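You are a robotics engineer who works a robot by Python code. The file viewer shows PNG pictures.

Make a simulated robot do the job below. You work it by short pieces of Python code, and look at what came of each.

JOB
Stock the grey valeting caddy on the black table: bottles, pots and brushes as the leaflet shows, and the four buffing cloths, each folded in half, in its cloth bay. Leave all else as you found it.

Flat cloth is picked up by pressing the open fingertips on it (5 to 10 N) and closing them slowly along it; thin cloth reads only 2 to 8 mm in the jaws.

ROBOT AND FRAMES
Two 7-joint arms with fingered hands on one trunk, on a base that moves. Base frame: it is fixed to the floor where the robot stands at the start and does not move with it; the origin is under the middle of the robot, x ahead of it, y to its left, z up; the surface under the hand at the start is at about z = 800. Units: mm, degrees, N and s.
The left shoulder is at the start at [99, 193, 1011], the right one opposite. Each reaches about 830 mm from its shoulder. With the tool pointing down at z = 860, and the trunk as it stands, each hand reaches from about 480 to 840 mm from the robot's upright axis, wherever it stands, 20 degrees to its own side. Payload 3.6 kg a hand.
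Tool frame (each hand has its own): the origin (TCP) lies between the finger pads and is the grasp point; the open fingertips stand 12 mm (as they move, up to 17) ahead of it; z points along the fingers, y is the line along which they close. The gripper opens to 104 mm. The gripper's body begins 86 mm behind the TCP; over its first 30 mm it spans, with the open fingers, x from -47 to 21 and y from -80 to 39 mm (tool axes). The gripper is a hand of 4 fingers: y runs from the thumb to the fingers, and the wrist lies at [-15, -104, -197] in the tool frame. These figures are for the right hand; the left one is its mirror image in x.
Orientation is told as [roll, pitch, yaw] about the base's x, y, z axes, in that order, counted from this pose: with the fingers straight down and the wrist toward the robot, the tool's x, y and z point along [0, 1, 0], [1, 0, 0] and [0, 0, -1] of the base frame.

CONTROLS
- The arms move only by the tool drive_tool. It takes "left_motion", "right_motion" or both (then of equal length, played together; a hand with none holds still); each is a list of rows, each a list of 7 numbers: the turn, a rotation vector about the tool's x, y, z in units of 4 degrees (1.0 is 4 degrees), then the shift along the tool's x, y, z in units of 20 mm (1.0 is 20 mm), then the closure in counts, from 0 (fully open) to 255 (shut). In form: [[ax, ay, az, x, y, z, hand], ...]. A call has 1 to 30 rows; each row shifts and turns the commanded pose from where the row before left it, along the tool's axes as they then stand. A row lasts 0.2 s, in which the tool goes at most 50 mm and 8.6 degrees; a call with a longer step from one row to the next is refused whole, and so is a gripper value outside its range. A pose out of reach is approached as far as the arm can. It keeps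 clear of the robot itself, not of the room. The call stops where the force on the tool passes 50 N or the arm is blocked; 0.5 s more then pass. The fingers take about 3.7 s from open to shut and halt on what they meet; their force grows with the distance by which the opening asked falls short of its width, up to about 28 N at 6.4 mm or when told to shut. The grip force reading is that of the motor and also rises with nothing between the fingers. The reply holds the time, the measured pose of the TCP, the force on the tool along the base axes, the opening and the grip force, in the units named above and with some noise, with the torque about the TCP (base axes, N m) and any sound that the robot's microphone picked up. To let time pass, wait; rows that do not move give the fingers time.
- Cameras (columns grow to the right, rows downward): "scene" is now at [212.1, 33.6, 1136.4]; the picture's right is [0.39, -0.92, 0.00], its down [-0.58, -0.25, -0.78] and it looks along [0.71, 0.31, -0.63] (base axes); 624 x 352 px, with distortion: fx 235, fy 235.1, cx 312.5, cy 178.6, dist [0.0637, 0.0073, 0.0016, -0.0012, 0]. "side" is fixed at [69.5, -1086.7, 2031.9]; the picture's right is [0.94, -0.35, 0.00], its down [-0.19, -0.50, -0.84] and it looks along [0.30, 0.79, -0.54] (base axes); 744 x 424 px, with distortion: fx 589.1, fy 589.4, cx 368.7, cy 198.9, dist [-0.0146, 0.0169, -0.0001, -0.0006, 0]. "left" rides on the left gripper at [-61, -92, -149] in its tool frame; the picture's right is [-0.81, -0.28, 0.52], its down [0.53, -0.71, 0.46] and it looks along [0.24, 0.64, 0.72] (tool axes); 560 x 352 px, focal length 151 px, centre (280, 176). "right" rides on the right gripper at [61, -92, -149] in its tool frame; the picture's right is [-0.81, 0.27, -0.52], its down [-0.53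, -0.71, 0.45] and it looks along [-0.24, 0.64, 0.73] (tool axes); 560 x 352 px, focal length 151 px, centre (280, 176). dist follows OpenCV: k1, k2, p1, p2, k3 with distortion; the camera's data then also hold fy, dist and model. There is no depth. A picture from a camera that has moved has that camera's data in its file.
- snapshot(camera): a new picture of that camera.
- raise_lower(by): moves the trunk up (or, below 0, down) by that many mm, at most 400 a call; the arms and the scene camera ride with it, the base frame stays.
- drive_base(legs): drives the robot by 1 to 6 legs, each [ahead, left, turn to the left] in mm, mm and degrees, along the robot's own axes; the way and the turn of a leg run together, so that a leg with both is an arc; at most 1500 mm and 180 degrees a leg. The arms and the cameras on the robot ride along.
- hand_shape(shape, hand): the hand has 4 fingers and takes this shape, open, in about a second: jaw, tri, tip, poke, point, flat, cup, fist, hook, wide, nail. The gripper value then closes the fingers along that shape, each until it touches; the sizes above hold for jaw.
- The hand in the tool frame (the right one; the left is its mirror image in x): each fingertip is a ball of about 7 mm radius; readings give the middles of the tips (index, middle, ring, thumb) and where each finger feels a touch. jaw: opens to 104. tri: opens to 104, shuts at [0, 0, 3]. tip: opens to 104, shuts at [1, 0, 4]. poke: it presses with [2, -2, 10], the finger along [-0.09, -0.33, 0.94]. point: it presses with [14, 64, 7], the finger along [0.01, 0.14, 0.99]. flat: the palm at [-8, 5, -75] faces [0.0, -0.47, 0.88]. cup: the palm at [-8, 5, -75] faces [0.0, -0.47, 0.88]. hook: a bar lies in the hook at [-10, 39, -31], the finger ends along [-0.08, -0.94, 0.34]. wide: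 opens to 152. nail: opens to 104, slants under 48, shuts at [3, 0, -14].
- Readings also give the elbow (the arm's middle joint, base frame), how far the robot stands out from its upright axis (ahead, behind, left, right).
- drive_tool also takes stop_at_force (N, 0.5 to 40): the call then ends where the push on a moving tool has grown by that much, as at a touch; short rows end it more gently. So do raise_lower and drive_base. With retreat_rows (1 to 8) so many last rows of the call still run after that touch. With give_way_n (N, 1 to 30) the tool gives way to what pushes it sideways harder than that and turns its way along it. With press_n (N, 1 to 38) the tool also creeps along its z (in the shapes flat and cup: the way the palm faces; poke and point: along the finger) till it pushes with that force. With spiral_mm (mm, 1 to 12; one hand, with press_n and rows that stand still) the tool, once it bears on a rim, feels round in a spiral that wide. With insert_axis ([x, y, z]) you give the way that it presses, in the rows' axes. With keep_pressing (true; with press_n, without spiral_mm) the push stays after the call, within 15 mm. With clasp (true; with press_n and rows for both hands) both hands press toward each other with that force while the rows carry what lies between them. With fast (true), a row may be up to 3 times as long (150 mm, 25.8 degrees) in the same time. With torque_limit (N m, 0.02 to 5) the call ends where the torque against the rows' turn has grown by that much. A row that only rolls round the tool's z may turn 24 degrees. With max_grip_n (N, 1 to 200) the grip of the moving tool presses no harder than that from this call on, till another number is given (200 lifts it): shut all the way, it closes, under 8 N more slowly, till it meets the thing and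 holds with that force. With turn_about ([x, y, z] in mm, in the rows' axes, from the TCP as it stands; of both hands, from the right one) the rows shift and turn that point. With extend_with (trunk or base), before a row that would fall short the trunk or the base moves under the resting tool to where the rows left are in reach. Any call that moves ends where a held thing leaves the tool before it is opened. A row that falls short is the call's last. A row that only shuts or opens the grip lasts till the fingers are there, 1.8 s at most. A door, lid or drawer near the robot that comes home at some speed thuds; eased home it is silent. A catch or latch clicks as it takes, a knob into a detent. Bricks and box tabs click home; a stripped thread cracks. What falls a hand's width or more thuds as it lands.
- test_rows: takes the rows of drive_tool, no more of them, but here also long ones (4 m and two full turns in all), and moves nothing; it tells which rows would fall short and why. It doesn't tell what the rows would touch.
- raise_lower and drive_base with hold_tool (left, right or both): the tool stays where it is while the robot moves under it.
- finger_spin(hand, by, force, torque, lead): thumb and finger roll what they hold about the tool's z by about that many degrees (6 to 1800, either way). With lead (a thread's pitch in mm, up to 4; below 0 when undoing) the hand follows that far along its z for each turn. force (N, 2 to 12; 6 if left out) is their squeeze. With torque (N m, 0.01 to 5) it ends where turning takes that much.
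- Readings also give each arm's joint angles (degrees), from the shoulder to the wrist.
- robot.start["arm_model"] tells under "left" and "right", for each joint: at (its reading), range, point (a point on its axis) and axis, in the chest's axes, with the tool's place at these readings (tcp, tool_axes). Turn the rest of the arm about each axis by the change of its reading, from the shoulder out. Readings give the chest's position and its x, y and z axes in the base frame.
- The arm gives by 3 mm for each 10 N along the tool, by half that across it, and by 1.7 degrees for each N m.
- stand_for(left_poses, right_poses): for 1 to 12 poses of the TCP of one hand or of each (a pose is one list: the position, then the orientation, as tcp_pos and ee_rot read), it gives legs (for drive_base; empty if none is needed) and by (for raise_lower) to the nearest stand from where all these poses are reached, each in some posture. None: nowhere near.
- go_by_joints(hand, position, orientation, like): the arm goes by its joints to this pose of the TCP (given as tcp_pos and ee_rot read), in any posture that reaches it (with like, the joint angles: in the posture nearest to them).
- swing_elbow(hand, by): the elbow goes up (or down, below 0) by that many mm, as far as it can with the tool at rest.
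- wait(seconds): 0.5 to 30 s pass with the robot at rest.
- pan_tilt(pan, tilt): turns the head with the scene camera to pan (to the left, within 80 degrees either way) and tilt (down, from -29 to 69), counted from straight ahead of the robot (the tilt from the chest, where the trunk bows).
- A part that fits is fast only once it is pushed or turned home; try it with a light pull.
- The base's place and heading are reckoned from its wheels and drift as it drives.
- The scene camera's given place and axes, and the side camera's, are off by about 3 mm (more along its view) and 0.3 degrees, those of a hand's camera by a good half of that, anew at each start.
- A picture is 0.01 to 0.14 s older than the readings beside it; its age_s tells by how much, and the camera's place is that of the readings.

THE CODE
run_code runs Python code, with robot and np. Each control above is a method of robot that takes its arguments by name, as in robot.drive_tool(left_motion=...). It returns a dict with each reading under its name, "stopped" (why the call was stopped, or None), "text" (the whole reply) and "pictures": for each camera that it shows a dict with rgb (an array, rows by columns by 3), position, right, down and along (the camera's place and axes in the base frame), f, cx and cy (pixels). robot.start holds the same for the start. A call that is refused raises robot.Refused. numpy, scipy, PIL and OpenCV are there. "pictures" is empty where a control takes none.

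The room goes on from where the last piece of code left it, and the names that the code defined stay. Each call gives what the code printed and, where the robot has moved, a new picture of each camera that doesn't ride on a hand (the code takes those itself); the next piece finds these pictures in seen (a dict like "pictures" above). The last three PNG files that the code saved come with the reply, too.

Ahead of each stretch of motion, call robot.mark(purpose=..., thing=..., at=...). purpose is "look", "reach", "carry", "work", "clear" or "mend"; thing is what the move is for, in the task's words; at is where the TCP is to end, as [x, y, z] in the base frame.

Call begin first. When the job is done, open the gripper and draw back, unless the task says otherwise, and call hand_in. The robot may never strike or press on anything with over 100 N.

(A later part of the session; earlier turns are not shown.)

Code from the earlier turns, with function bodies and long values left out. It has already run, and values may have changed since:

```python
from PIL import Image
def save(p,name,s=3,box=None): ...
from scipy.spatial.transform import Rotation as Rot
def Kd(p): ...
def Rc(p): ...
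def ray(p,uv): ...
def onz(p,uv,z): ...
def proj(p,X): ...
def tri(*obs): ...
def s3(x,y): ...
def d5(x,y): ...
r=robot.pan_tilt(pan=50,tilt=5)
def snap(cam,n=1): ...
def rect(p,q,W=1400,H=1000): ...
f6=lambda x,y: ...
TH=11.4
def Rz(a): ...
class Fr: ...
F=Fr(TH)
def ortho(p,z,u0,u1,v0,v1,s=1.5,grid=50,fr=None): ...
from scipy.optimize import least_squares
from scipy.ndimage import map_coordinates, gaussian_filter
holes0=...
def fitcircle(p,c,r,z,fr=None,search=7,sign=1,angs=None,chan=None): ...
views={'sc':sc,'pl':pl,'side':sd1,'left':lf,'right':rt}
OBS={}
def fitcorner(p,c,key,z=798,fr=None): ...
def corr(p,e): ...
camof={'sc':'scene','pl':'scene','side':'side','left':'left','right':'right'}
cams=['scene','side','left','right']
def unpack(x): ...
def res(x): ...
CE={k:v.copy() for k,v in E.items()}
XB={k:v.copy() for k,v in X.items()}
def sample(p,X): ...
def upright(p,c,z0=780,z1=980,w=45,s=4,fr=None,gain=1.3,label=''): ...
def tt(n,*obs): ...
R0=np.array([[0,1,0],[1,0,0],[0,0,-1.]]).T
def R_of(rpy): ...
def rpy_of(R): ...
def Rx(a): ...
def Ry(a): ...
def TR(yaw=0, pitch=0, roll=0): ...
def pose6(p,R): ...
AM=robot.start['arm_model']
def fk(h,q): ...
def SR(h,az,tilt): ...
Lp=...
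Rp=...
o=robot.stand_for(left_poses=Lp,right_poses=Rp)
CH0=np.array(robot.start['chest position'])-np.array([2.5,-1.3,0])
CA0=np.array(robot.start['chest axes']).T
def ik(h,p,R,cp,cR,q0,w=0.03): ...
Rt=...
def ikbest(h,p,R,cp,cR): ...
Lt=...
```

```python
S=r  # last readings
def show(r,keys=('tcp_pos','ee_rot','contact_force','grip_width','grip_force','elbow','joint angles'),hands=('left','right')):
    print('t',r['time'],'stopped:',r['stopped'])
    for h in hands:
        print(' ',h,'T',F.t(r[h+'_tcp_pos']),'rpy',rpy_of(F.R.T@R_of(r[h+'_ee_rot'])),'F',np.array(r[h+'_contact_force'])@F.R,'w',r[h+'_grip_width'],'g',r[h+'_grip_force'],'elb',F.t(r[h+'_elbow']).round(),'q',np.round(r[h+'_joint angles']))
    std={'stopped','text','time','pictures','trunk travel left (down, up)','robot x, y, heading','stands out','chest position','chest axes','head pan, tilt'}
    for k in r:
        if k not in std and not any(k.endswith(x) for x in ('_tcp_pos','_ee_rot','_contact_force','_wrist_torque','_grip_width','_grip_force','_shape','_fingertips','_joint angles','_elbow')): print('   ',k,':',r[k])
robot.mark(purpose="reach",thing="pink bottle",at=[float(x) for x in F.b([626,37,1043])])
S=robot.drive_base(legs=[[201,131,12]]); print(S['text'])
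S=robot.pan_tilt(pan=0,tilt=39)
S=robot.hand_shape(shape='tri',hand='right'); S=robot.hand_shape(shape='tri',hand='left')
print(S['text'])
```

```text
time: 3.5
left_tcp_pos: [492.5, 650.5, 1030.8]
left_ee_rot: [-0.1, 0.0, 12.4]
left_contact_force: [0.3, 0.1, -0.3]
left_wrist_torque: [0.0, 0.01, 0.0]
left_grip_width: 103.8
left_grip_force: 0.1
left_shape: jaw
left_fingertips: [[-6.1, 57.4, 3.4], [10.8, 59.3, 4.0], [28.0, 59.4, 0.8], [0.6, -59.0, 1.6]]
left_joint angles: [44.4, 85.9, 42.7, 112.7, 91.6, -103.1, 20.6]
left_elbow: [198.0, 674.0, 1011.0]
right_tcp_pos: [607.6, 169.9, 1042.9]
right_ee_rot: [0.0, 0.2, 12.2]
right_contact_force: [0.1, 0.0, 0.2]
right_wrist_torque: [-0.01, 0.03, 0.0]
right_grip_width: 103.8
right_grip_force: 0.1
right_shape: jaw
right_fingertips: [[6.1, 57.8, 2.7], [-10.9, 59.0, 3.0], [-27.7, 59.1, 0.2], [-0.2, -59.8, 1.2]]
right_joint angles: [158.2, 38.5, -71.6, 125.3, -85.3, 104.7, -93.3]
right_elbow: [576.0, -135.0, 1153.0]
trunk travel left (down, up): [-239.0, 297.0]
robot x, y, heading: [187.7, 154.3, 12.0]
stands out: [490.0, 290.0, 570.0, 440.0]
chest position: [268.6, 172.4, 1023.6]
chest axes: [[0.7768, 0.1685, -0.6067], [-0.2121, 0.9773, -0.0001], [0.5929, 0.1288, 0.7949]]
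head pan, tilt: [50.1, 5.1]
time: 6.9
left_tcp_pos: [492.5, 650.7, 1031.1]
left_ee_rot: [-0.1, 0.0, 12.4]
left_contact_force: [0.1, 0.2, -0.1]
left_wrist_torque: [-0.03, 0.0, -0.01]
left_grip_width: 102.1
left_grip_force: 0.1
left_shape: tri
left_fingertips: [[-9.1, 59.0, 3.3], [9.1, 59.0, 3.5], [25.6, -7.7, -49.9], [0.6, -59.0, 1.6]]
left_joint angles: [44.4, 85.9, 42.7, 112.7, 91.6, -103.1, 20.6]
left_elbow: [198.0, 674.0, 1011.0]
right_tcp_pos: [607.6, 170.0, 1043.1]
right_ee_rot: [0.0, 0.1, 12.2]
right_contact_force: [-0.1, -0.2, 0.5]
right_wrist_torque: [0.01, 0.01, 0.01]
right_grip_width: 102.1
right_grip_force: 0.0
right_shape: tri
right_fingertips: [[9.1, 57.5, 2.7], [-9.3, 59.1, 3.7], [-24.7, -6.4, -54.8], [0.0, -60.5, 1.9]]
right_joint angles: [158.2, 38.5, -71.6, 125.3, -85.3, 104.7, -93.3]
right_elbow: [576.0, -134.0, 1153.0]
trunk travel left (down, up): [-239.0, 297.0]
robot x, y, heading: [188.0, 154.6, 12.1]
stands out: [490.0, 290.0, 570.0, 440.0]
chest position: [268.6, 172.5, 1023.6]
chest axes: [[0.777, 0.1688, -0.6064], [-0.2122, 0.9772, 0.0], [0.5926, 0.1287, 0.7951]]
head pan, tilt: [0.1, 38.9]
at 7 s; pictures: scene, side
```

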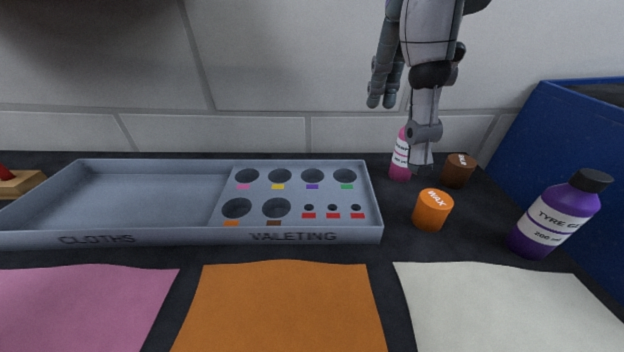

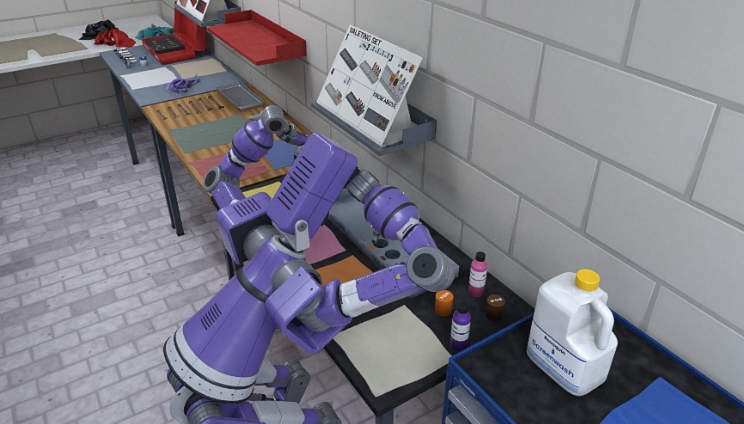

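```python
VW={k:(p,camof[k],0) for k,p in views.items()}   # name -> (pic, camera, stand)
STAND=1; SD={0:np.zeros(3),1:np.zeros(3)}; SP={0:np.zeros(2),1:np.array(S['robot x, y, heading'][:2])}
def drift(p,d,piv):
    q=dict(p);R=Rz(d[2]);c=np.array([*piv,0])
    q['position']=R@(np.array(p['position'])-c)+c+np.array([d[0],d[1],0])
    for k in('right','down','along'): q[k]=R@np.array(p[k])
    return q
F0=Fr(TH)
def true(name,CE_=None,SD_=None):
    p,c,st=VW[name];CE_=CE_ or CE;SD_=SD_ or SD
    q=corr(p,CE_[c]); return q if c=='side' else drift(q,SD_[st],SP[st])
LM=set(XB)  # landmarks in use
def addview(name,cam,n=4,use=None,tol=6):
    p=snap(cam,n);VW[name]=(p,cam,STAND);q=true(name);got=[]
    for l in (use or sorted(LM)):
        X=XB[l]
        try:
            if l in holes0:
                uv=proj(q,F0.b(X))[0]
                if not(5<uv[0]<p['rgb'].shape[1]-5 and 5<uv[1]<p['rgb'].shape[0]-5): continue
                o=fitcircle(q,X[:2],holes0[l][2]-.5,X[2],fr=F0,search=6)
                if o is None or o[2]>.5 or abs(o[1]-holes0[l][2]+.5)>1 or np.linalg.norm(o[0]-X[:2])>tol: continue
                c=o[0]
            else:
                c=fitcorner(q,X[:2],l[1:],X[2],fr=F0)
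                if c is None or np.linalg.norm(c-X[:2])>tol: continue
        except Exception as e: continue
        OBS[name,l]=proj(q,F0.b([*c,X[2]]))[0];got.append((l,(c-X[:2]).round(1).tolist()))
    print(name,got);return p
def BA(verbose=True):
    global CE,SD,F
    nm=sorted({n for k,n in OBS if n in XB});sts=[s_ for s_ in SD if s_>0]
    byv={}
    for (k,n),uv in OBS.items():
        if n in XB: byv.setdefault(k,[]).append((nm.index(n),uv,.12 if n in holes0 else .25))
    hv=[k for k in byv if VW[k][1] in('left','right')]
    ish=np.array([n in holes0 for n in nm]);o1=26+3*len(sts);o2=o1+2*len(nm)
    def un(x):
        return {c:x[6*i:6*i+6] for i,c in enumerate(cams)},{0:np.zeros(3),**{s_:x[26+3*i:29+3*i] for i,s_ in enumerate(sts)}},np.c_[x[o1:o2].reshape(-1,2),np.where(ish,x[25],x[24])]
    def res(x):
        E,D,X=un(x);Xb=F0.b(X);r=[]
        for k,L in byv.items():
            q=true(k,E,D)
            if k in hv: j=o2+6*hv.index(k); q=corr(q,x[j:j+6]); r.append(x[j:j+6]/np.array([.5]*3+[.08]*3))
            r.append(((proj(q,Xb[[a[0] for a in L]])-np.array([a[1] for a in L]))/np.array([a[2] for a in L])[:,None]).ravel())
        for c in cams:
            s_=(2.5,.25) if c in('scene','side') else (1.5,.17)
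            r+=[E[c][:3]/s_[0],E[c][3:]/s_[1]]
        for s_ in sts: r.append(D[s_]/np.array([15,15,1.5]))
        r.append([(x[24]-ZT[0])/ZT[1]])
        return np.concatenate(r)
    x0=np.r_[np.concatenate([CE[c] for c in cams]),XB['OFL'][2],XB['pink'][2],np.concatenate([SD[s_] for s_ in sts]),np.ravel([XB[n][:2] for n in nm]),np.zeros(6*len(hv))]
    s=least_squares(res,x0,loss='soft_l1',x_scale='jac',max_nfev=25);CE,SD,X=un(s.x)
    for n,x in zip(nm,X): XB[n]=x
    setF()
    if verbose:
        with np.printoptions(precision=2):
            print(CE,SD,'rms',np.std(s.fun).round(2),'zt',s.x[24]);print({n:XB[n] for n in holes0})
def setF():
    # F maps true table coordinates to the robot's reckoned base frame at this stand
    global F
    d=SD[STAND];c=np.array([*SP[STAND],0]);F=Fr(TH-d[2],Rz(-d[2])@(-c-np.array([d[0],d[1],0]))+c)
ZT=(800,3)
p=addview('s1','scene',tol=12);addview('l1','left',tol=12);addview('r1','right',tol=12)
BA()
save(VW['l1'][0],'a.png',2.5);save(VW['r1'][0],'b.png',2.5)
```

```text
s1 [('OFL', [-3.2, 2.8]), ('OFR', [-2.3, 3.2]), ('PFR', [-3.5, 3.3]), ('WFL', [-2.1, 2.9]), ('WFR', [-2.1, 3.3]), ('b1', [-2.9, 3.4]), ('b2', [-2.6, 3.3]), ('b3', [-2.8, 3.3]), ('brown', [-3.0, 3.0]), ('green', [-2.5, 3.6]), ('orange', [-3.1, 3.1]), ('pink', [-2.9, 3.6]), ('purple', [-2.7, 3.4]), ('yellow', [-2.8, 3.5])]
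l1 [('OFL', [-2.8, 3.1]), ('PFL', [-3.9, 2.2]), ('PFR', [-2.9, 2.9]), ('YFL', [-4.6, 1.6]), ('b1', [-2.4, 2.8]), ('b2', [-2.1, 2.6]), ('b3', [-2.2, 2.5]), ('brown', [-2.3, 2.6]), ('green', [-1.9, 2.8]), ('orange', [-2.3, 2.9]), ('pink', [-2.3, 3.3]), ('purple', [-2.3, 3.1]), ('yellow', [-2.1, 3.1])]
r1 [('OFL', [-2.8, 2.9]), ('OFR', [-3.1, 3.0]), ('PFR', [-3.2, 3.2]), ('WFR', [-2.4, 2.1]), ('b1', [-3.1, 3.3]), ('b2', [-2.5, 3.4]), ('b3', [-2.8, 3.6]), ('brown', [-2.9, 3.1]), ('green', [-2.3, 3.7]), ('orange', [-2.8, 3.2]), ('pink', [-2.9, 3.5]), ('purple', [-2.9, 3.5]), ('yellow', [-2.6, 3.4])]
{'scene': array([ 1.21,  1.59, -0.02, -0.01,  0.  ,  0.05]), 'side': array([-0.63,  1.48, -0.61, -0.1 , -0.08,  0.1 ]), 'left': array([ 1.42,  1.13,  1.22, -0.16,  0.18,  0.09]), 'right': array([ 1.2 ,  0.64, -1.59,  0.1 , -0.06,  0.04])} {0: array([0., 0., 0.]), 1: array([ 3.01, -1.53, -0.13])} rms 0.41 zt 798.7298953863592
{'pink': array([823.12, 257.12, 830.17]), 'yellow': array([823.84, 189.  , 830.17]), 'purple': array([824.71, 120.65, 830.17]), 'green': array([825.4 ,  52.45, 830.17]), 'orange': array([730.77, 253.95, 830.17]), 'brown': array([731.58, 183.73, 830.17]), 'b1': array([732.24, 125.47, 830.17]), 'b2': array([732.69,  83.34, 830.17]), 'b3': array([733.23,  41.21, 830.17])}
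at 7 s; pictures: a.png, b.png
```

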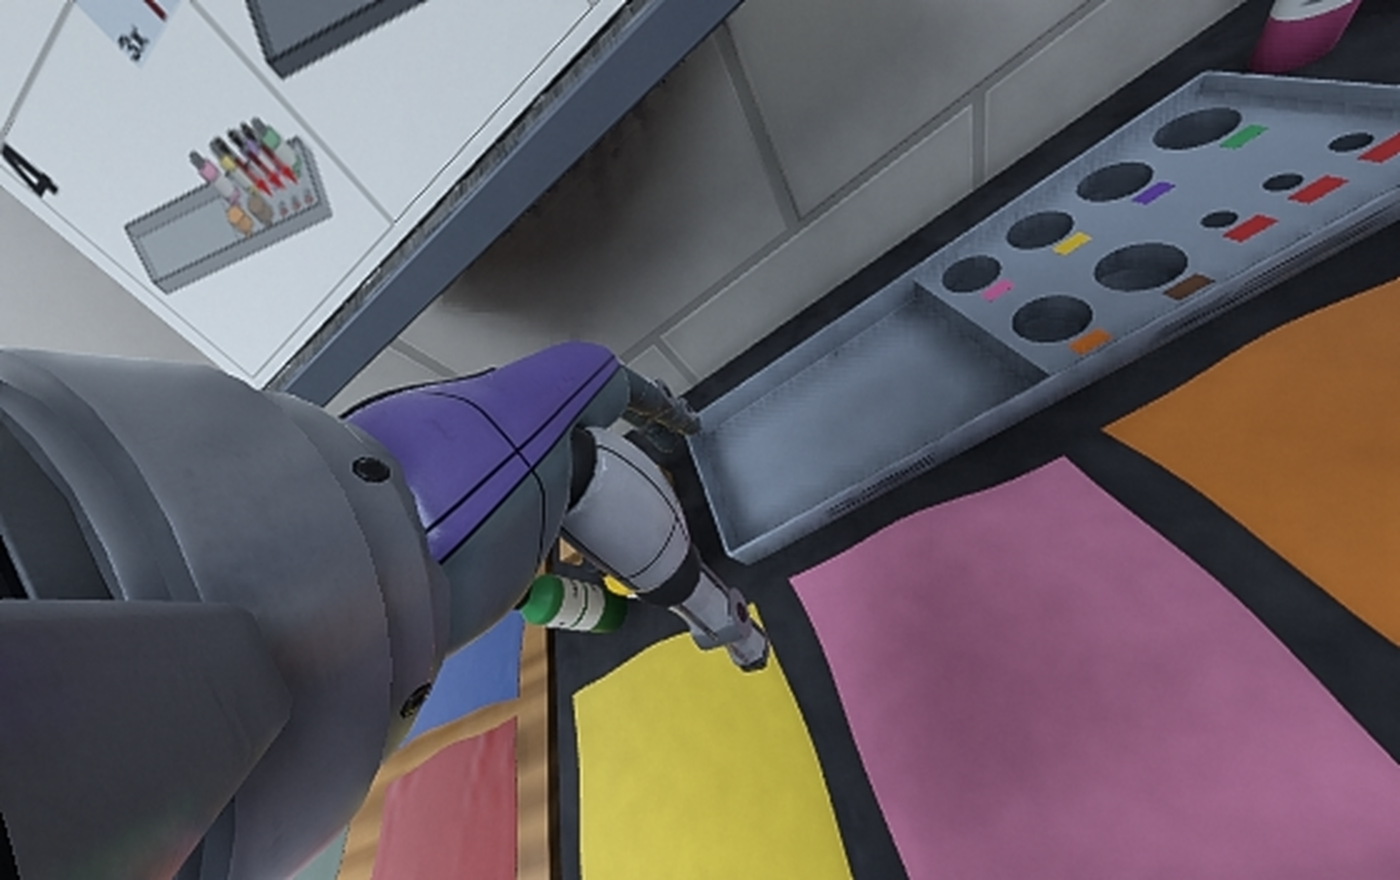

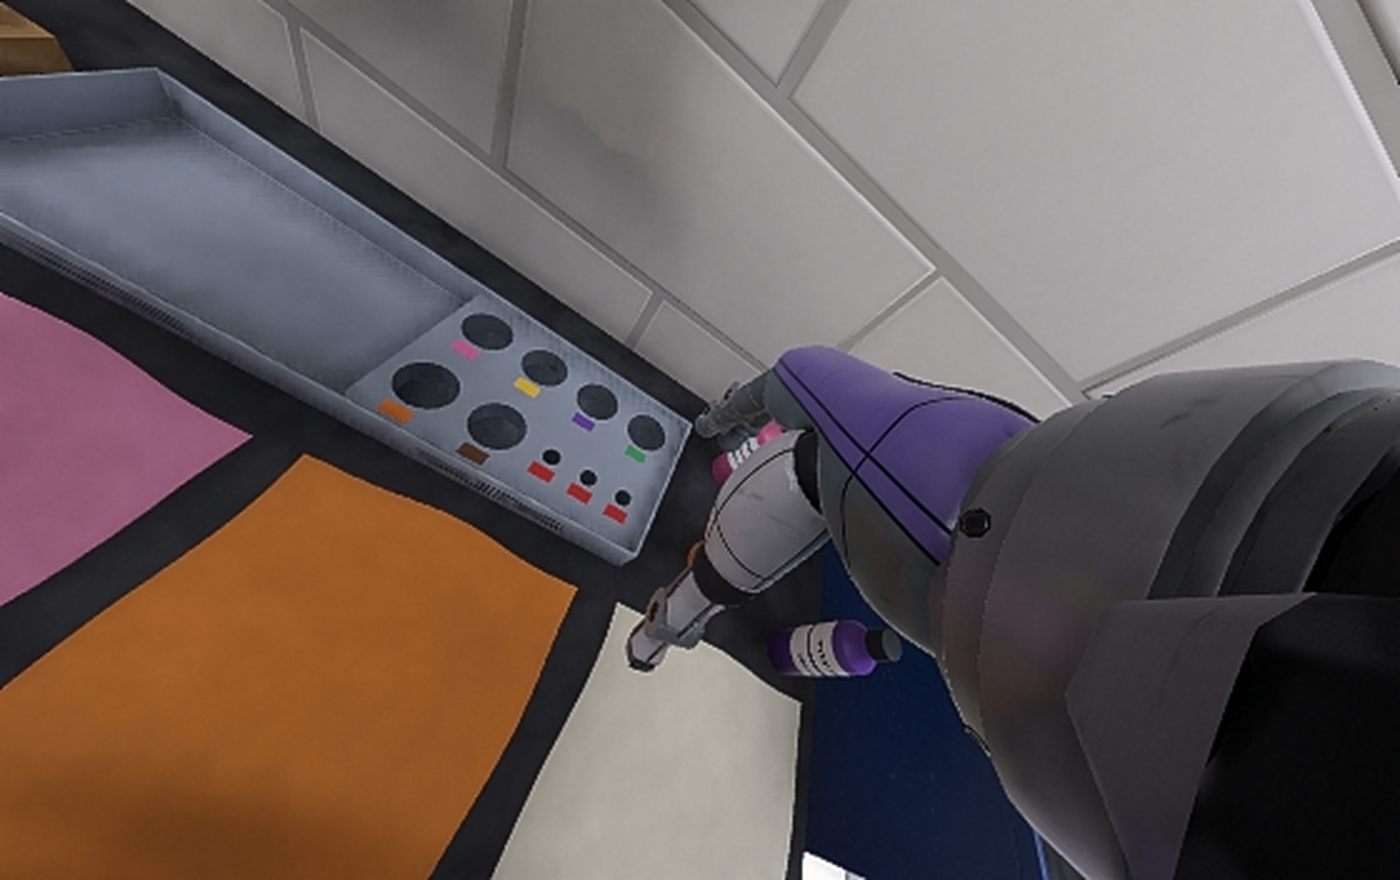

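```python
from scipy.spatial.transform import Slerp
def edges(q,c,z0,z1,r,win=6,fr=None):
    fr=fr or F0
    C=fr.b([c[0],c[1],0]); d=C-np.array(q['position']); d[2]=0; D=np.linalg.norm(d); d/=D; e=np.array([d[1],-d[0],0])
    zz,ww=np.meshgrid(np.arange(z0,z1,1.),np.arange(-r-win-4,r+win+4,.2),indexing='ij')
    im=sample(q,C+ww[...,None]*e+zz[...,None]*np.array([0,0,1.])).astype(float)
    g=np.linalg.norm(np.gradient(gaussian_filter(im,(1,3,0)),axis=1),axis=2);g=np.median(g,0);w=ww[0];o=[]
    for sg in(-1,1):
        m=np.abs(w-sg*r)<win;i=np.argmax(g*m);o+=[w[i],g[i]]
    return (e@fr.R)[:2],(o[0]+o[2])/2,(o[2]-o[0])/2,min(o[1],o[3])
def fitcyl(qs,c,z0,z1,r,win=6,tol=1.3,verbose=True):
    c=np.array(c,float)
    for it in range(2):
        A=[];b=[];L=[]
        for k,q in qs.items():
            e,off,rr,g=edges(q,c,z0,z1,r,win); ok=abs(rr-r)<tol and g>.5
            L.append((k,round(off,1),round(rr,1),round(g,1),'' if ok else 'X'))
            if ok: A.append(e);b.append(off)
        if not A: break
        A=np.array(A+[[.05,0],[0,.05]]);b=np.array(b+[0,0]);c=c+np.linalg.lstsq(A,b,rcond=None)[0]
    if verbose: print(c,[tuple(map(str,l)) for l in L])
    return c
Q={k:true(k) for k in VW}
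OB={}
for n,c in {'pinkB':(868,-79),'purpleB':(682,-222),'yellowB':(683,683),'greenB':(699,792)}.items():
    print(n);OB[n]=fitcyl(Q,c,838,885,24.5)
for n,c in {'orangeP':(731,-90),'brownP':(845,-185)}.items():
    print(n);OB[n]=fitcyl(Q,c,815,850,25.5)

GR={'left':0.,'right':0.}
def cur(h): return F.t(S[h+'_tcp_pos']),F.R.T@R_of(S[h+'_ee_rot'])
def cnt(w): return float(np.clip(255*(1-w/104),0,255))
def geom(p0,R0_,wps,blend=40):
    P=[np.array(p0,float)]+[np.array(w[0],float) for w in wps];Rs=[R0_]
    for w in wps: Rs.append(Rs[-1] if len(w)<2 or w[1] is None else w[1])
    L=[max(np.linalg.norm(P[i+1]-P[i]),np.degrees(Rot.from_matrix(Rs[i].T@Rs[i+1]).magnitude())*5.5,1e-3) for i in range(len(P)-1)]
    s=np.r_[0,np.cumsum(L)];ss=np.linspace(0,s[-1],600);sl=Slerp(s,Rot.from_matrix(Rs))
    lin=lambda t:np.array([np.interp(t,s,np.array(P)[:,k]) for k in range(3)]).T
    X=lin(ss);Rr=sl(ss).as_matrix()
    for i in range(1,len(P)-1):
        b=min(wps[i-1][2] if len(wps[i-1])>2 else blend,L[i-1]*.5,L[i]*.5)
        if b<=0: continue
        m=np.abs(ss-s[i])<b;t=((ss[m]-s[i])/b+1)[:,None]/2
        X[m]=(1-t)**2*lin(s[i]-b)+2*t*(1-t)*P[i]+t**2*lin(s[i]+b)
    return ss,X,Rr
def nrows(Ltot,v): return max(2,int(np.ceil(Ltot/v+1.5)))
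def timing(n,ramp=2.):
    t=np.arange(n)+.5;w=np.minimum(1,np.minimum(t,n-t)/ramp);return np.cumsum(w)/w.sum()
def torows(p,R,poses,gs):
    rows=[]
    for (p2,R2),g in zip(poses,gs):
        rows.append([*(np.degrees(Rot.from_matrix(R.T@R2).as_rotvec())/4),*(R.T@(p2-p)/20),g]);p,R=p2,R2
    return [[float(x) for x in r] for r in rows]
def plan(spec,v=40,n=None,grip={},blend=40):
    G={h:geom(*cur(h),w,blend) for h,w in spec.items()}
    n=n or max(nrows(g[0][-1],v) for g in G.values());fr=timing(n);out={}
    for h,(ss,X,Rr) in G.items():
        idx=fr*(len(ss)-1);poses=[(np.array([np.interp(i,np.arange(len(ss)),X[:,k]) for k in range(3)]),Rr[int(round(i))]) for i in idx]
        g=grip.get(h,GR[h]); gs=[g]*n if np.isscalar(g) else list(np.interp(fr,g[0],g[1]))
        out[h+'_motion']=torows(*cur(h),poses,gs)
    return out
def run(m,quiet=False,**kw):
    global S
    S=robot.drive_tool(**m,**kw)
    for k in m: GR[k.split('_')[0]]=m[k][-1][6]
    if not quiet: show(S,hands=[k.split('_')[0] for k in m])
    return S
def go(spec,v=40,n=None,grip={},blend=40,test=True,**kw):
    m=plan(spec,v,n,grip,blend)
    if test:
        t=robot.test_rows(**m)['text']
        if 'every row is in reach' not in t: print(t); raise Exception('not in reach')
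    return run(m,**kw)
def mark(purpose,thing,p): robot.mark(purpose=purpose,thing=thing,at=[round(float(x),1) for x in F.b(p)])
def still(h,g,n=1,**kw): return run({h+'_motion':[[0,0,0,0,0,0,float(g)]]*n},**kw)
m=plan({'right':[((*OB['pinkB'],990),TR(0))]},grip={'right':cnt(55)});print(np.array(m['right_motion']));print(robot.test_rows(**m)['text'])
```

```text
pinkB
[867.9 -79.3] [('sc', '-0.3', '24.6', '2.0', ''), ('pl', '-0.2', '24.3', '6.3', ''), ('side', '0.0', '24.7', '8.5', ''), ('left', '-0.5', '24.4', '3.9', ''), ('right', '-0.2', '24.5', '5.5', ''), ('s1', '1.3', '25.2', '0.8', ''), ('l1', '-34.5', '0.0', '0.0', 'X'), ('r1', '0.6', '19.9', '6.7', 'X')]
purpleB
[ 681.6 -222. ] [('sc', '0.3', '24.8', '14.6', ''), ('pl', '-34.5', '0.0', '0.0', 'X'), ('side', '-0.2', '24.3', '8.5', ''), ('left', '-0.2', '24.7', '12.9', ''), ('right', '-0.1', '25.0', '14.3', ''), ('s1', '-0.1', '24.6', '12.3', ''), ('l1', '-34.5', '0.0', '0.0', 'X'), ('r1', '0.0', '24.9', '9.3', '')]
yellowB
[683.3 682.8] [('sc', '-0.1', '24.6', '5.2', ''), ('pl', '-2.9', '27.0', '2.1', 'X'), ('side', '-2.7', '26.4', '0.6', 'X'), ('left', '-1.1', '22.6', '0.1', 'X'), ('right', '-34.5', '0.0', '0.0', 'X'), ('s1', '-34.5', '0.0', '0.0', 'X'), ('l1', '-0.7', '24.6', '0.4', 'X'), ('r1', '-34.5', '0.0', '0.0', 'X')]
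greenB
[712.8 817.1] [('sc', '-0.9', '24.0', '2.4', ''), ('pl', '-1.4', '23.1', '1.6', 'X'), ('side', '-3.2', '21.9', '2.3', 'X'), ('left', '-4.1', '24.4', '0.2', 'X'), ('right', '-34.5', '0.0', '0.0', 'X'), ('s1', '-34.5', '0.0', '0.0', 'X'), ('l1', '0.9', '25.6', '6.2', ''), ('r1', '-34.5', '0.0', '0.0', 'X')]
orangeP
[730.9 -89.6] [('sc', '0.2', '25.9', '4.5', ''), ('pl', '-35.5', '0.0', '0.0', 'X'), ('side', '-0.1', '25.4', '3.7', ''), ('left', '-0.2', '25.5', '3.8', ''), ('right', '0.0', '25.5', '6.9', ''), ('s1', '0.2', '25.7', '4.3', ''), ('l1', '-35.5', '0.0', '0.0', 'X'), ('r1', '0.1', '31.2', '0.8', 'X')]
brownP
[ 845.3 -184.5] [('sc', '1.1', '26.0', '1.0', ''), ('pl', '-35.5', '0.0', '0.0', 'X'), ('side', '0.0', '24.7', '0.6', ''), ('left', '-0.1', '25.4', '0.7', ''), ('right', '-1.0', '25.7', '0.8', ''), ('s1', '0.1', '25.8', '1.3', ''), ('l1', '-35.5', '0.0', '0.0', 'X'), ('r1', '3.7', '26.4', '0.3', 'X')]
[[ -0.    0.    0.   -0.2   0.4   0.1 120.1]
 [ -0.    0.    0.   -0.7   1.3   0.3 120.1]
 [ -0.    0.    0.   -0.9   1.7   0.4 120.1]
 [ -0.    0.    0.   -0.9   1.7   0.4 120.1]
 [ -0.    0.    0.   -0.9   1.7   0.4 120.1]
 [ -0.    0.    0.   -0.9   1.7   0.4 120.1]
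 [ -0.    0.    0.   -0.9   1.7   0.4 120.1]
 [ -0.    0.    0.   -0.7   1.3   0.3 120.1]
 [ -0.    0.    0.   -0.2   0.4   0.1 120.1]]
every row is in reach
right fingertips at the last pose, as now bent (base frame): [[918.0, 117.0, 987.0], [923.0, 100.0, 986.0], [862.0, 71.0, 1045.0], [805.0, 85.0, 988.0]]
at 7 s; pictures: scene, side
```

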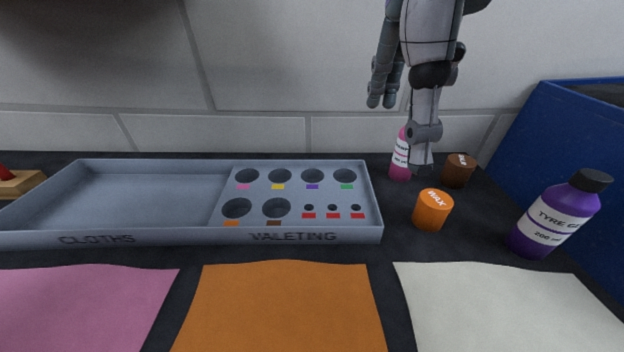

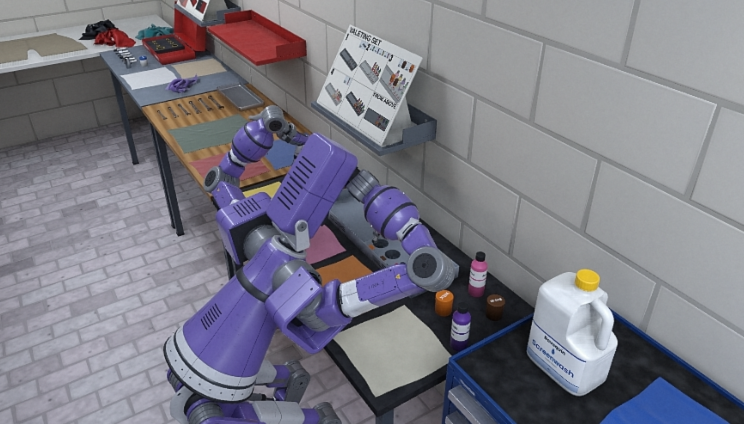

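```python
c=OB['pinkB']
mark('reach','pink bottle',(*c,940))
go({'right':[((*c,1000),TR(0)),((*c,966),TR(0))]},grip={'right':cnt(52)},blend=60)
print(S['right_fingertips'],S['chest position'])
addview('r2','right');addview('s2','scene')
Q2={k:true(k) for k in('r2','s2')};fitcyl(Q2,c,838,885,24.5)
save(VW['r2'][0],'a.png',2.5)
Image.fromarray(np.hstack([upright(true('s2'),c,800,1040,w=70,fr=F0),upright(corr(snap('side',3),CE['side']),c,800,1040,w=70,fr=F0)])).save('b.png')
```

```text
t 9.5 stopped: None
  right T [868.4 -79.7 965.4] rpy [0.  0.  0.2] F [-0.6 -0.1  0.2] w 51.3 g 0.1 elb [ 557. -274. 1068.] q [ 140.   44.  -80.   88. -108.   82. -136.]
    right joints allow a turn about the tool's z of : [100.0, -20.0]
[[8.8, 33.7, 4.5], [-8.7, 33.1, 4.3], [-24.7, -6.4, -54.8], [0.1, -34.8, 3.3]] [268.6, 172.5, 1023.7]
r2 [('b2', [-1.3, -0.2]), ('b3', [-1.4, -0.4]), ('green', [-0.9, -0.3]), ('purple', [-0.9, -0.2]), ('yellow', [-0.8, -0.0])]
s2 [('OFL', [-0.0, -0.3]), ('OFR', [0.3, 0.0]), ('PFR', [-0.1, -0.2]), ('WFL', [0.2, -0.2]), ('WFR', [-0.1, 0.2]), ('b1', [0.0, 0.0]), ('b2', [0.0, 0.1]), ('b3', [0.1, -0.0]), ('brown', [-0.0, -0.1]), ('green', [0.0, 0.1]), ('orange', [-0.0, -0.0]), ('pink', [0.1, 0.0]), ('purple', [0.1, -0.1]), ('yellow', [0.1, -0.1])]
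[865.2 -78.3] [('r2', '0.1', '25.0', '19.1', ''), ('s2', '-0.1', '24.0', '4.8', '')]
at 9 s; pictures: scene, side, a.png, b.png
```

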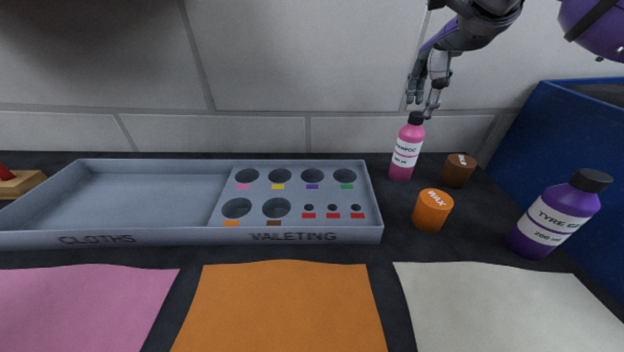

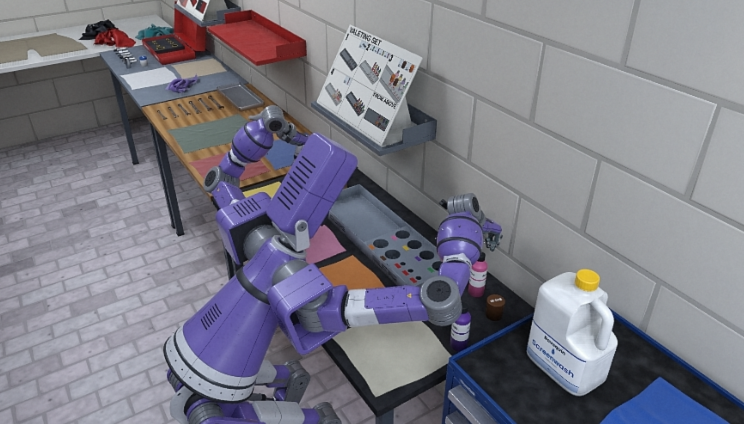

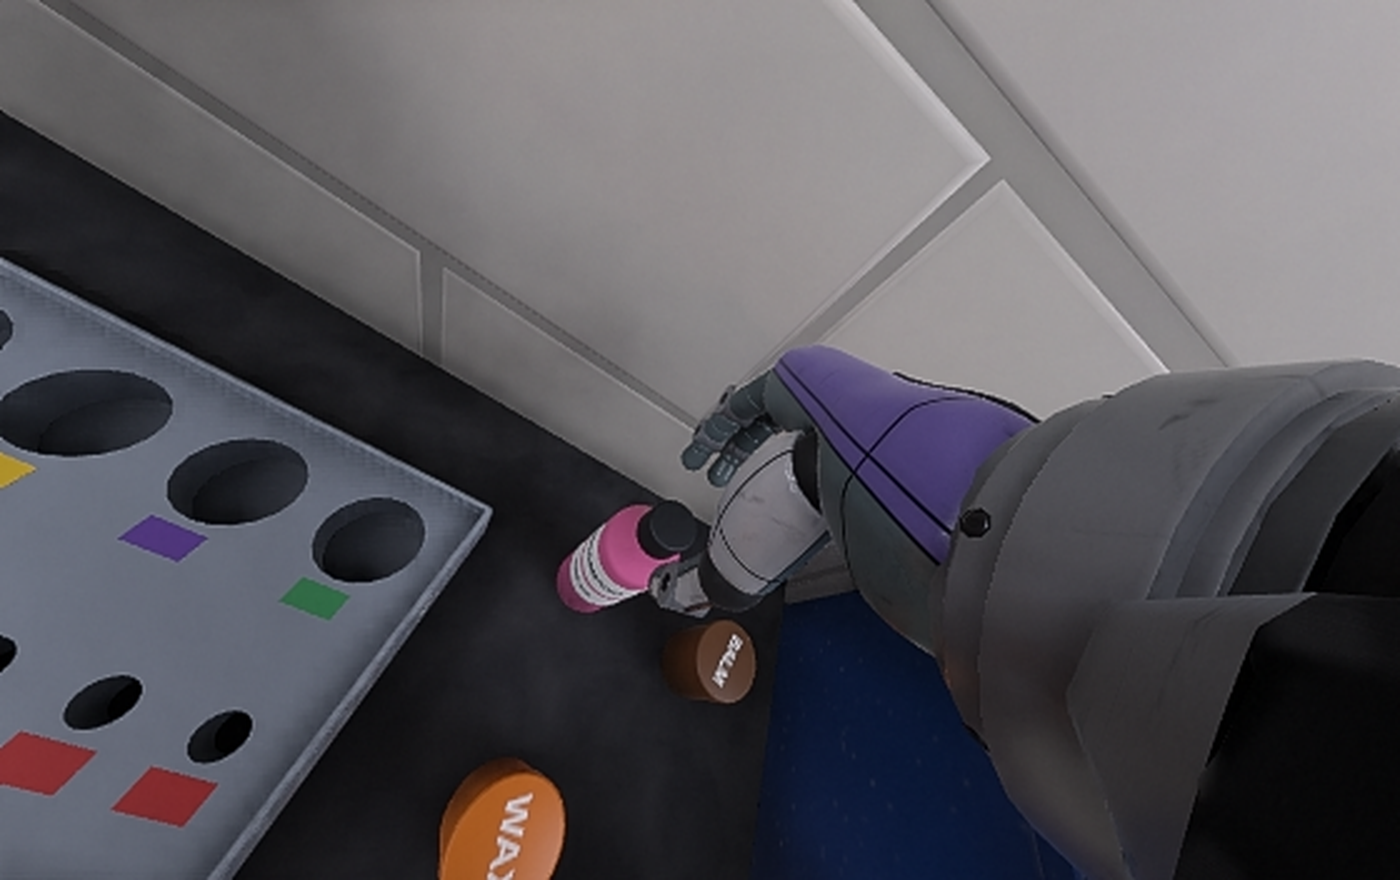

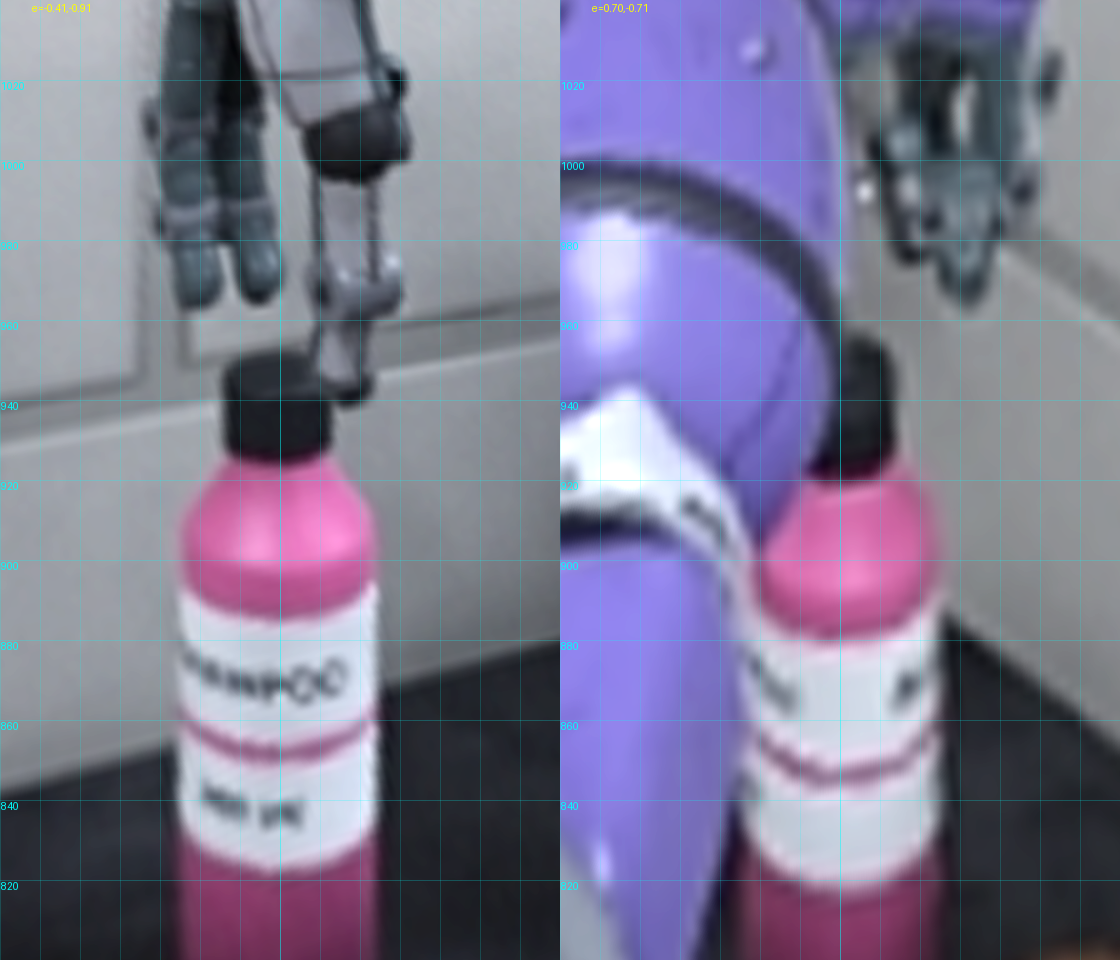

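```python
c=np.array([867.3,-79.2])
go({'right':[((*c,941),TR(0))]},n=3,grip={'right':cnt(42)},quiet=True)
still('right',255,1,max_grip_n=16)
print(S['text'])
```

```text
t 12.5 stopped: None
  right T [867.  -78.4 942. ] rpy [ 0.1  0.  -0.2] F [-1.1 -0.2  1.6] w 20.3 g 15.7 elb [ 555. -278. 1057.] q [ 137.   46.  -81.   91. -110.   80. -133.]
    left_mean force : [0.01, 0.02, -0.12]
    right_mean force : [-0.42, -0.35, 0.86]
    right_touch : [[6.6, 13.2, 3.6], [-7.1, 13.5, 4.4], None, [-0.2, -12.8, 3.5]]
    right joints allow a turn about the tool's z of : [110.0, -30.0]
time: 12.5
left_tcp_pos: [492.3, 650.7, 1031.1]
left_ee_rot: [-0.2, 0.0, 12.4]
left_contact_force: [0.0, 0.0, -0.2]
left_mean force: [0.01, 0.02, -0.12]
left_wrist_torque: [0.0, -0.01, 0.0]
left_grip_width: 102.1
left_grip_force: 0.0
left_shape: tri
left_fingertips: [[-9.1, 59.0, 3.3], [9.1, 59.0, 3.5], [25.1, -7.1, -55.5], [-0.5, -60.1, 2.7]]
left_joint angles: [44.4, 85.8, 42.7, 112.7, 91.6, -103.1, 20.6]
left_elbow: [198.0, 674.0, 1011.0]
right_tcp_pos: [862.5, 97.6, 942.0]
right_ee_rot: [0.1, 0.0, 11.3]
right_contact_force: [-1.0, -0.4, 1.6]
right_mean force: [-0.42, -0.35, 0.86]
right_wrist_torque: [0.01, -0.03, 0.0]
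right_grip_width: 20.3
right_grip_force: 15.7
right_shape: tri
right_fingertips: [[8.5, 17.8, 3.9], [-8.9, 16.3, 3.9], [-25.2, -6.8, -61.6], [-0.7, -17.6, 3.4]]
right_touch: [[6.6, 13.2, 3.6], [-7.1, 13.5, 4.4], -, [-0.2, -12.8, 3.5]]
right_joint angles: [137.1, 45.5, -81.0, 91.0, -109.6, 80.2, -133.4]
right_elbow: [597.0, -160.0, 1057.0]
right joints allow a turn about the tool's z of: [110.0, -30.0]
trunk travel left (down, up): [-239.0, 297.0]
robot x, y, heading: [188.0, 154.6, 12.1]
stands out: [700.0, 290.0, 570.0, 470.0]
chest position: [268.4, 172.5, 1023.7]
chest axes: [[0.7772, 0.1688, -0.6062], [-0.2122, 0.9772, 0.0], [0.5924, 0.1287, 0.7953]]
head pan, tilt: [0.1, 38.9]
at 12 s; pictures: scene, side
```

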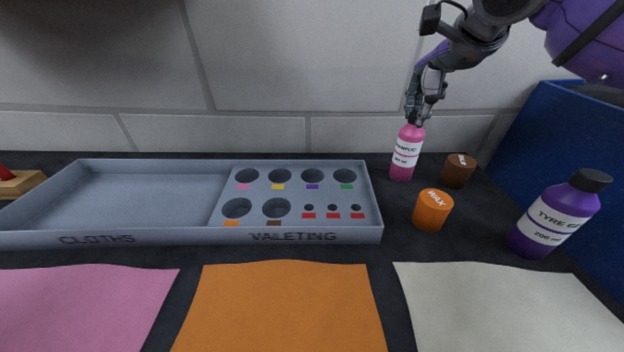

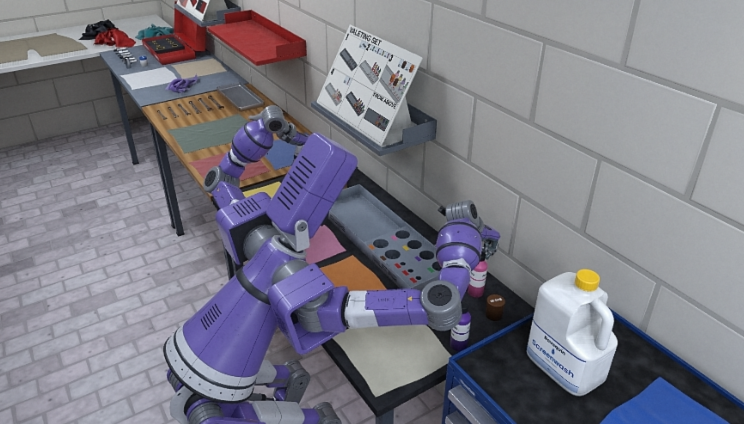

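```python
h=XB['pink'][:2]
mark('carry','pink bottle',(*h,946))
p,_=cur('right')
go({'right':[((p[0],p[1],1008),TR(0),35),((840,60,1000),TR(14)),((*h,990),TR(33),20),((*h,979),TR(33))]},v=35)
print(S['right_fingertips'],S.get('right_touch'))
def heldviews(tag,hand,c,zb,H=150,cams_=('scene','side','left','right'),w=40,s=4):
    Qs={}
    for cam in cams_:
        VW[tag+cam]=(snap(cam,4),cam,STAND);Qs[cam]=true(tag+cam)
    Image.fromarray(np.hstack([upright(q,c,zb-40,zb+H,w=w,s=s,fr=F0,label=k) for k,q in Qs.items()])).save('b.png')
    return Qs
Qs=heldviews('p','right',h,836)
fitcyl(Qs,h,842,865,24);fitcyl(Qs,h,880,920,24.5)
save(Qs['right'],'a.png',2.5)
```

```text
t 15.7 stopped: None
  right T [822.7 256.8 977.4] rpy [-0.1  0.4 33.1] F [-0.4  0.3 -1.6] w 20.0 g 15.3 elb [ 621.  -60. 1091.] q [ 141.    2.  -78.   68. -103.   76. -144.]
    right_touch : [[7.4, 13.2, 4.1], [-6.9, 13.3, 4.5], None, [0.5, -12.4, 2.4]]
    right joints allow a turn about the tool's z of : [60.0, -20.0]
[[7.8, 16.5, 3.8], [-8.9, 16.3, 3.9], [-24.6, -4.2, -66.4], [-0.7, -17.6, 3.4]] [[7.4, 13.2, 4.1], [-6.9, 13.3, 4.5], None, [0.5, -12.4, 2.4]]
[812.8 253.2] [('scene', '0.2', '24.2', '3.3', ''), ('side', '-5.0', '23.6', '0.5', ''), ('left', '-3.8', '22.2', '2.5', 'X'), ('right', '0.1', '23.9', '11.1', '')]
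[823.9 255.9] [('scene', '-0.7', '24.6', '6.1', ''), ('side', '-3.0', '21.9', '0.2', 'X'), ('left', '-0.5', '24.6', '12.5', ''), ('right', '0.7', '25.6', '15.4', '')]
at 16 s; pictures: scene, side, b.png, a.png
```

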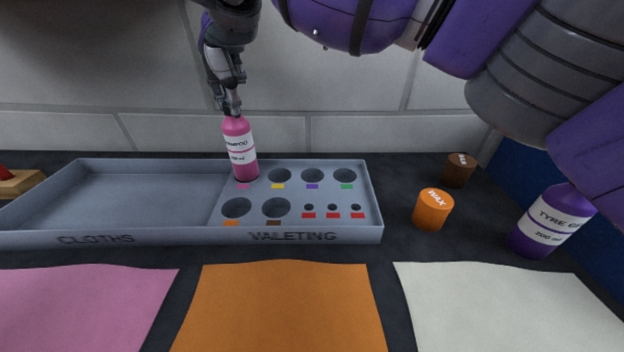

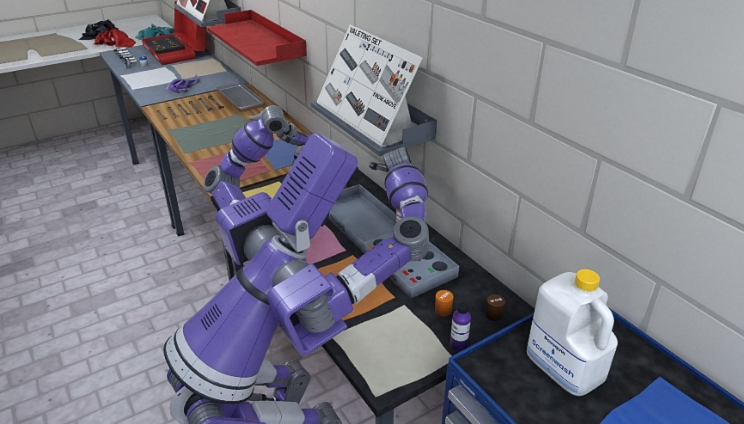

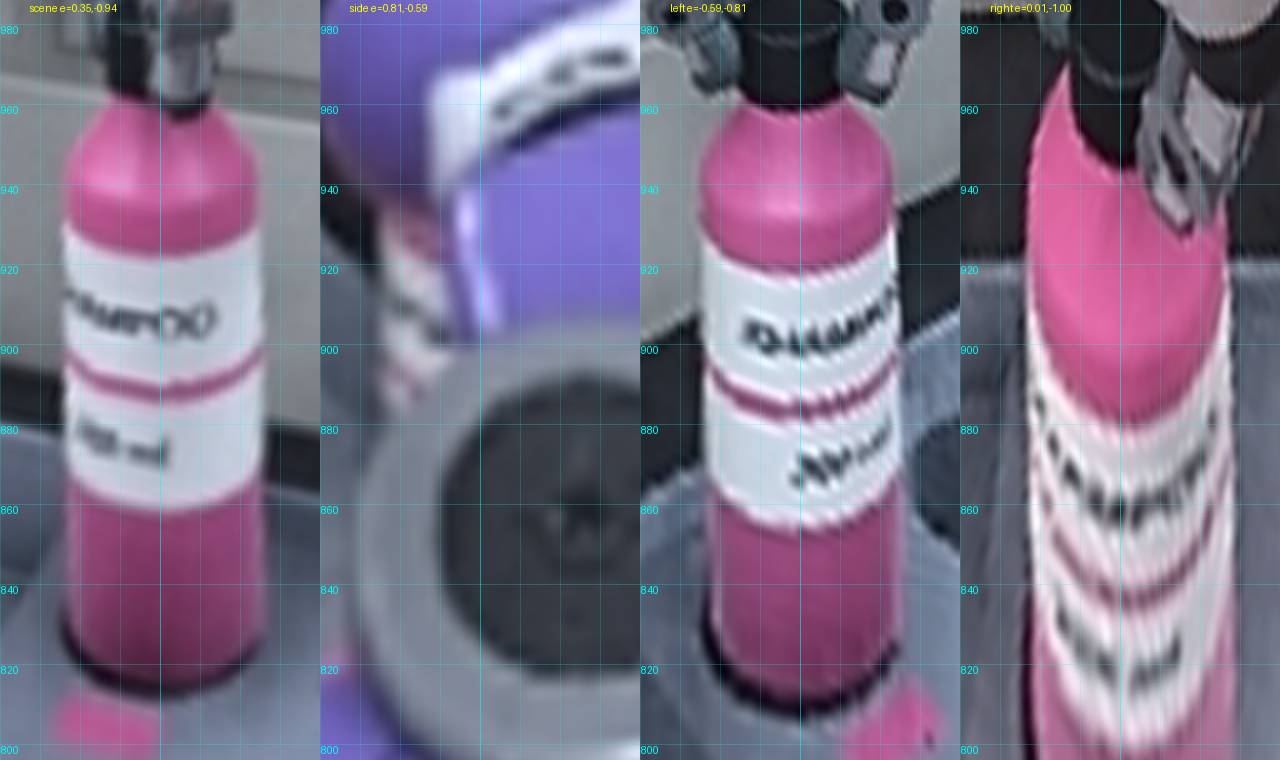

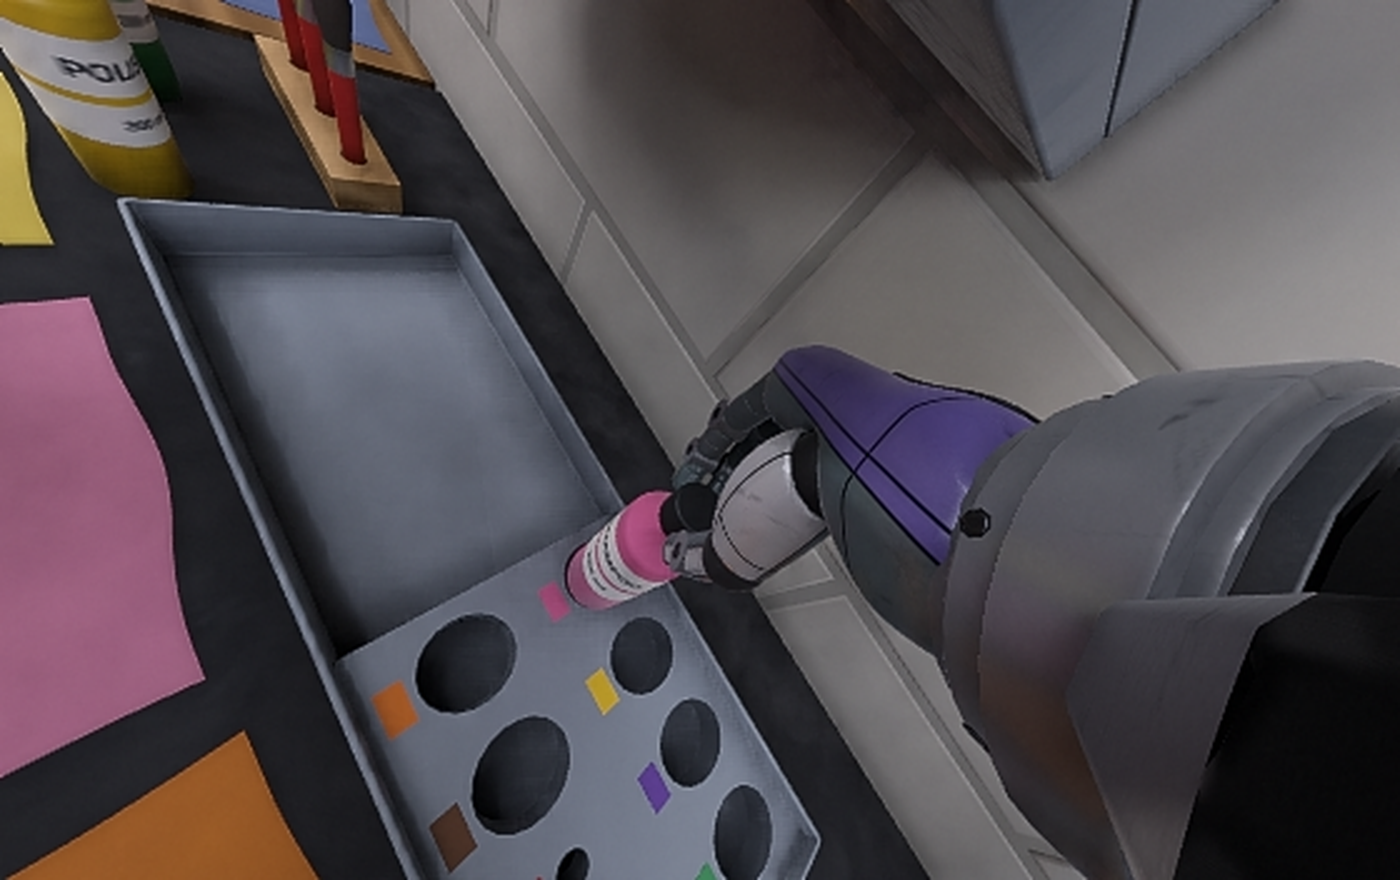

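```python
def down(h,dxy,z,first=2.0,step=5,stop=5,R=None,**kw):
    p,R1=cur(h);R=R1 if R is None else R
    p1=p+np.array([dxy[0],dxy[1],-first]);n=max(1,int(np.ceil((p1[2]-z)/step)))
    poses=[(p1,R)]+[(np.array([p1[0],p1[1],zz]),R) for zz in np.linspace(p1[2],z,n+1)[1:]]
    return run({h+'_motion':torows(p,R1,poses,[GR[h]]*len(poses))},stop_at_force=stop,**kw)
down('right',(0,1.5),941,first=1,stop=5)
```

```text
t 18.2 stopped: stopped in row 9 (right hand): the force on the tool changed by as much as was asked; the commanded pose now lies on the row's line, as far along as the tool got
  right T [822.7 258.1 947.1] rpy [ 0.   0.4 33.1] F [-0.5  0.  -1. ] w 20.6 g 15.8 elb [ 625.  -65. 1075.] q [ 138.    4.  -80.   72. -105.   74. -142.]
    right_touch : [[6.3, 13.4, 4.2], [-6.9, 13.2, 3.2], None, [0.3, -13.1, 3.4]]
    right joints allow a turn about the tool's z of : [70.0, -20.0]
    stopped in row 9 (right hand) : the force on the tool changed by as much as was asked; the commanded pose now lies on the row's line, as far along as the tool got
at 18 s; pictures: scene, side
```

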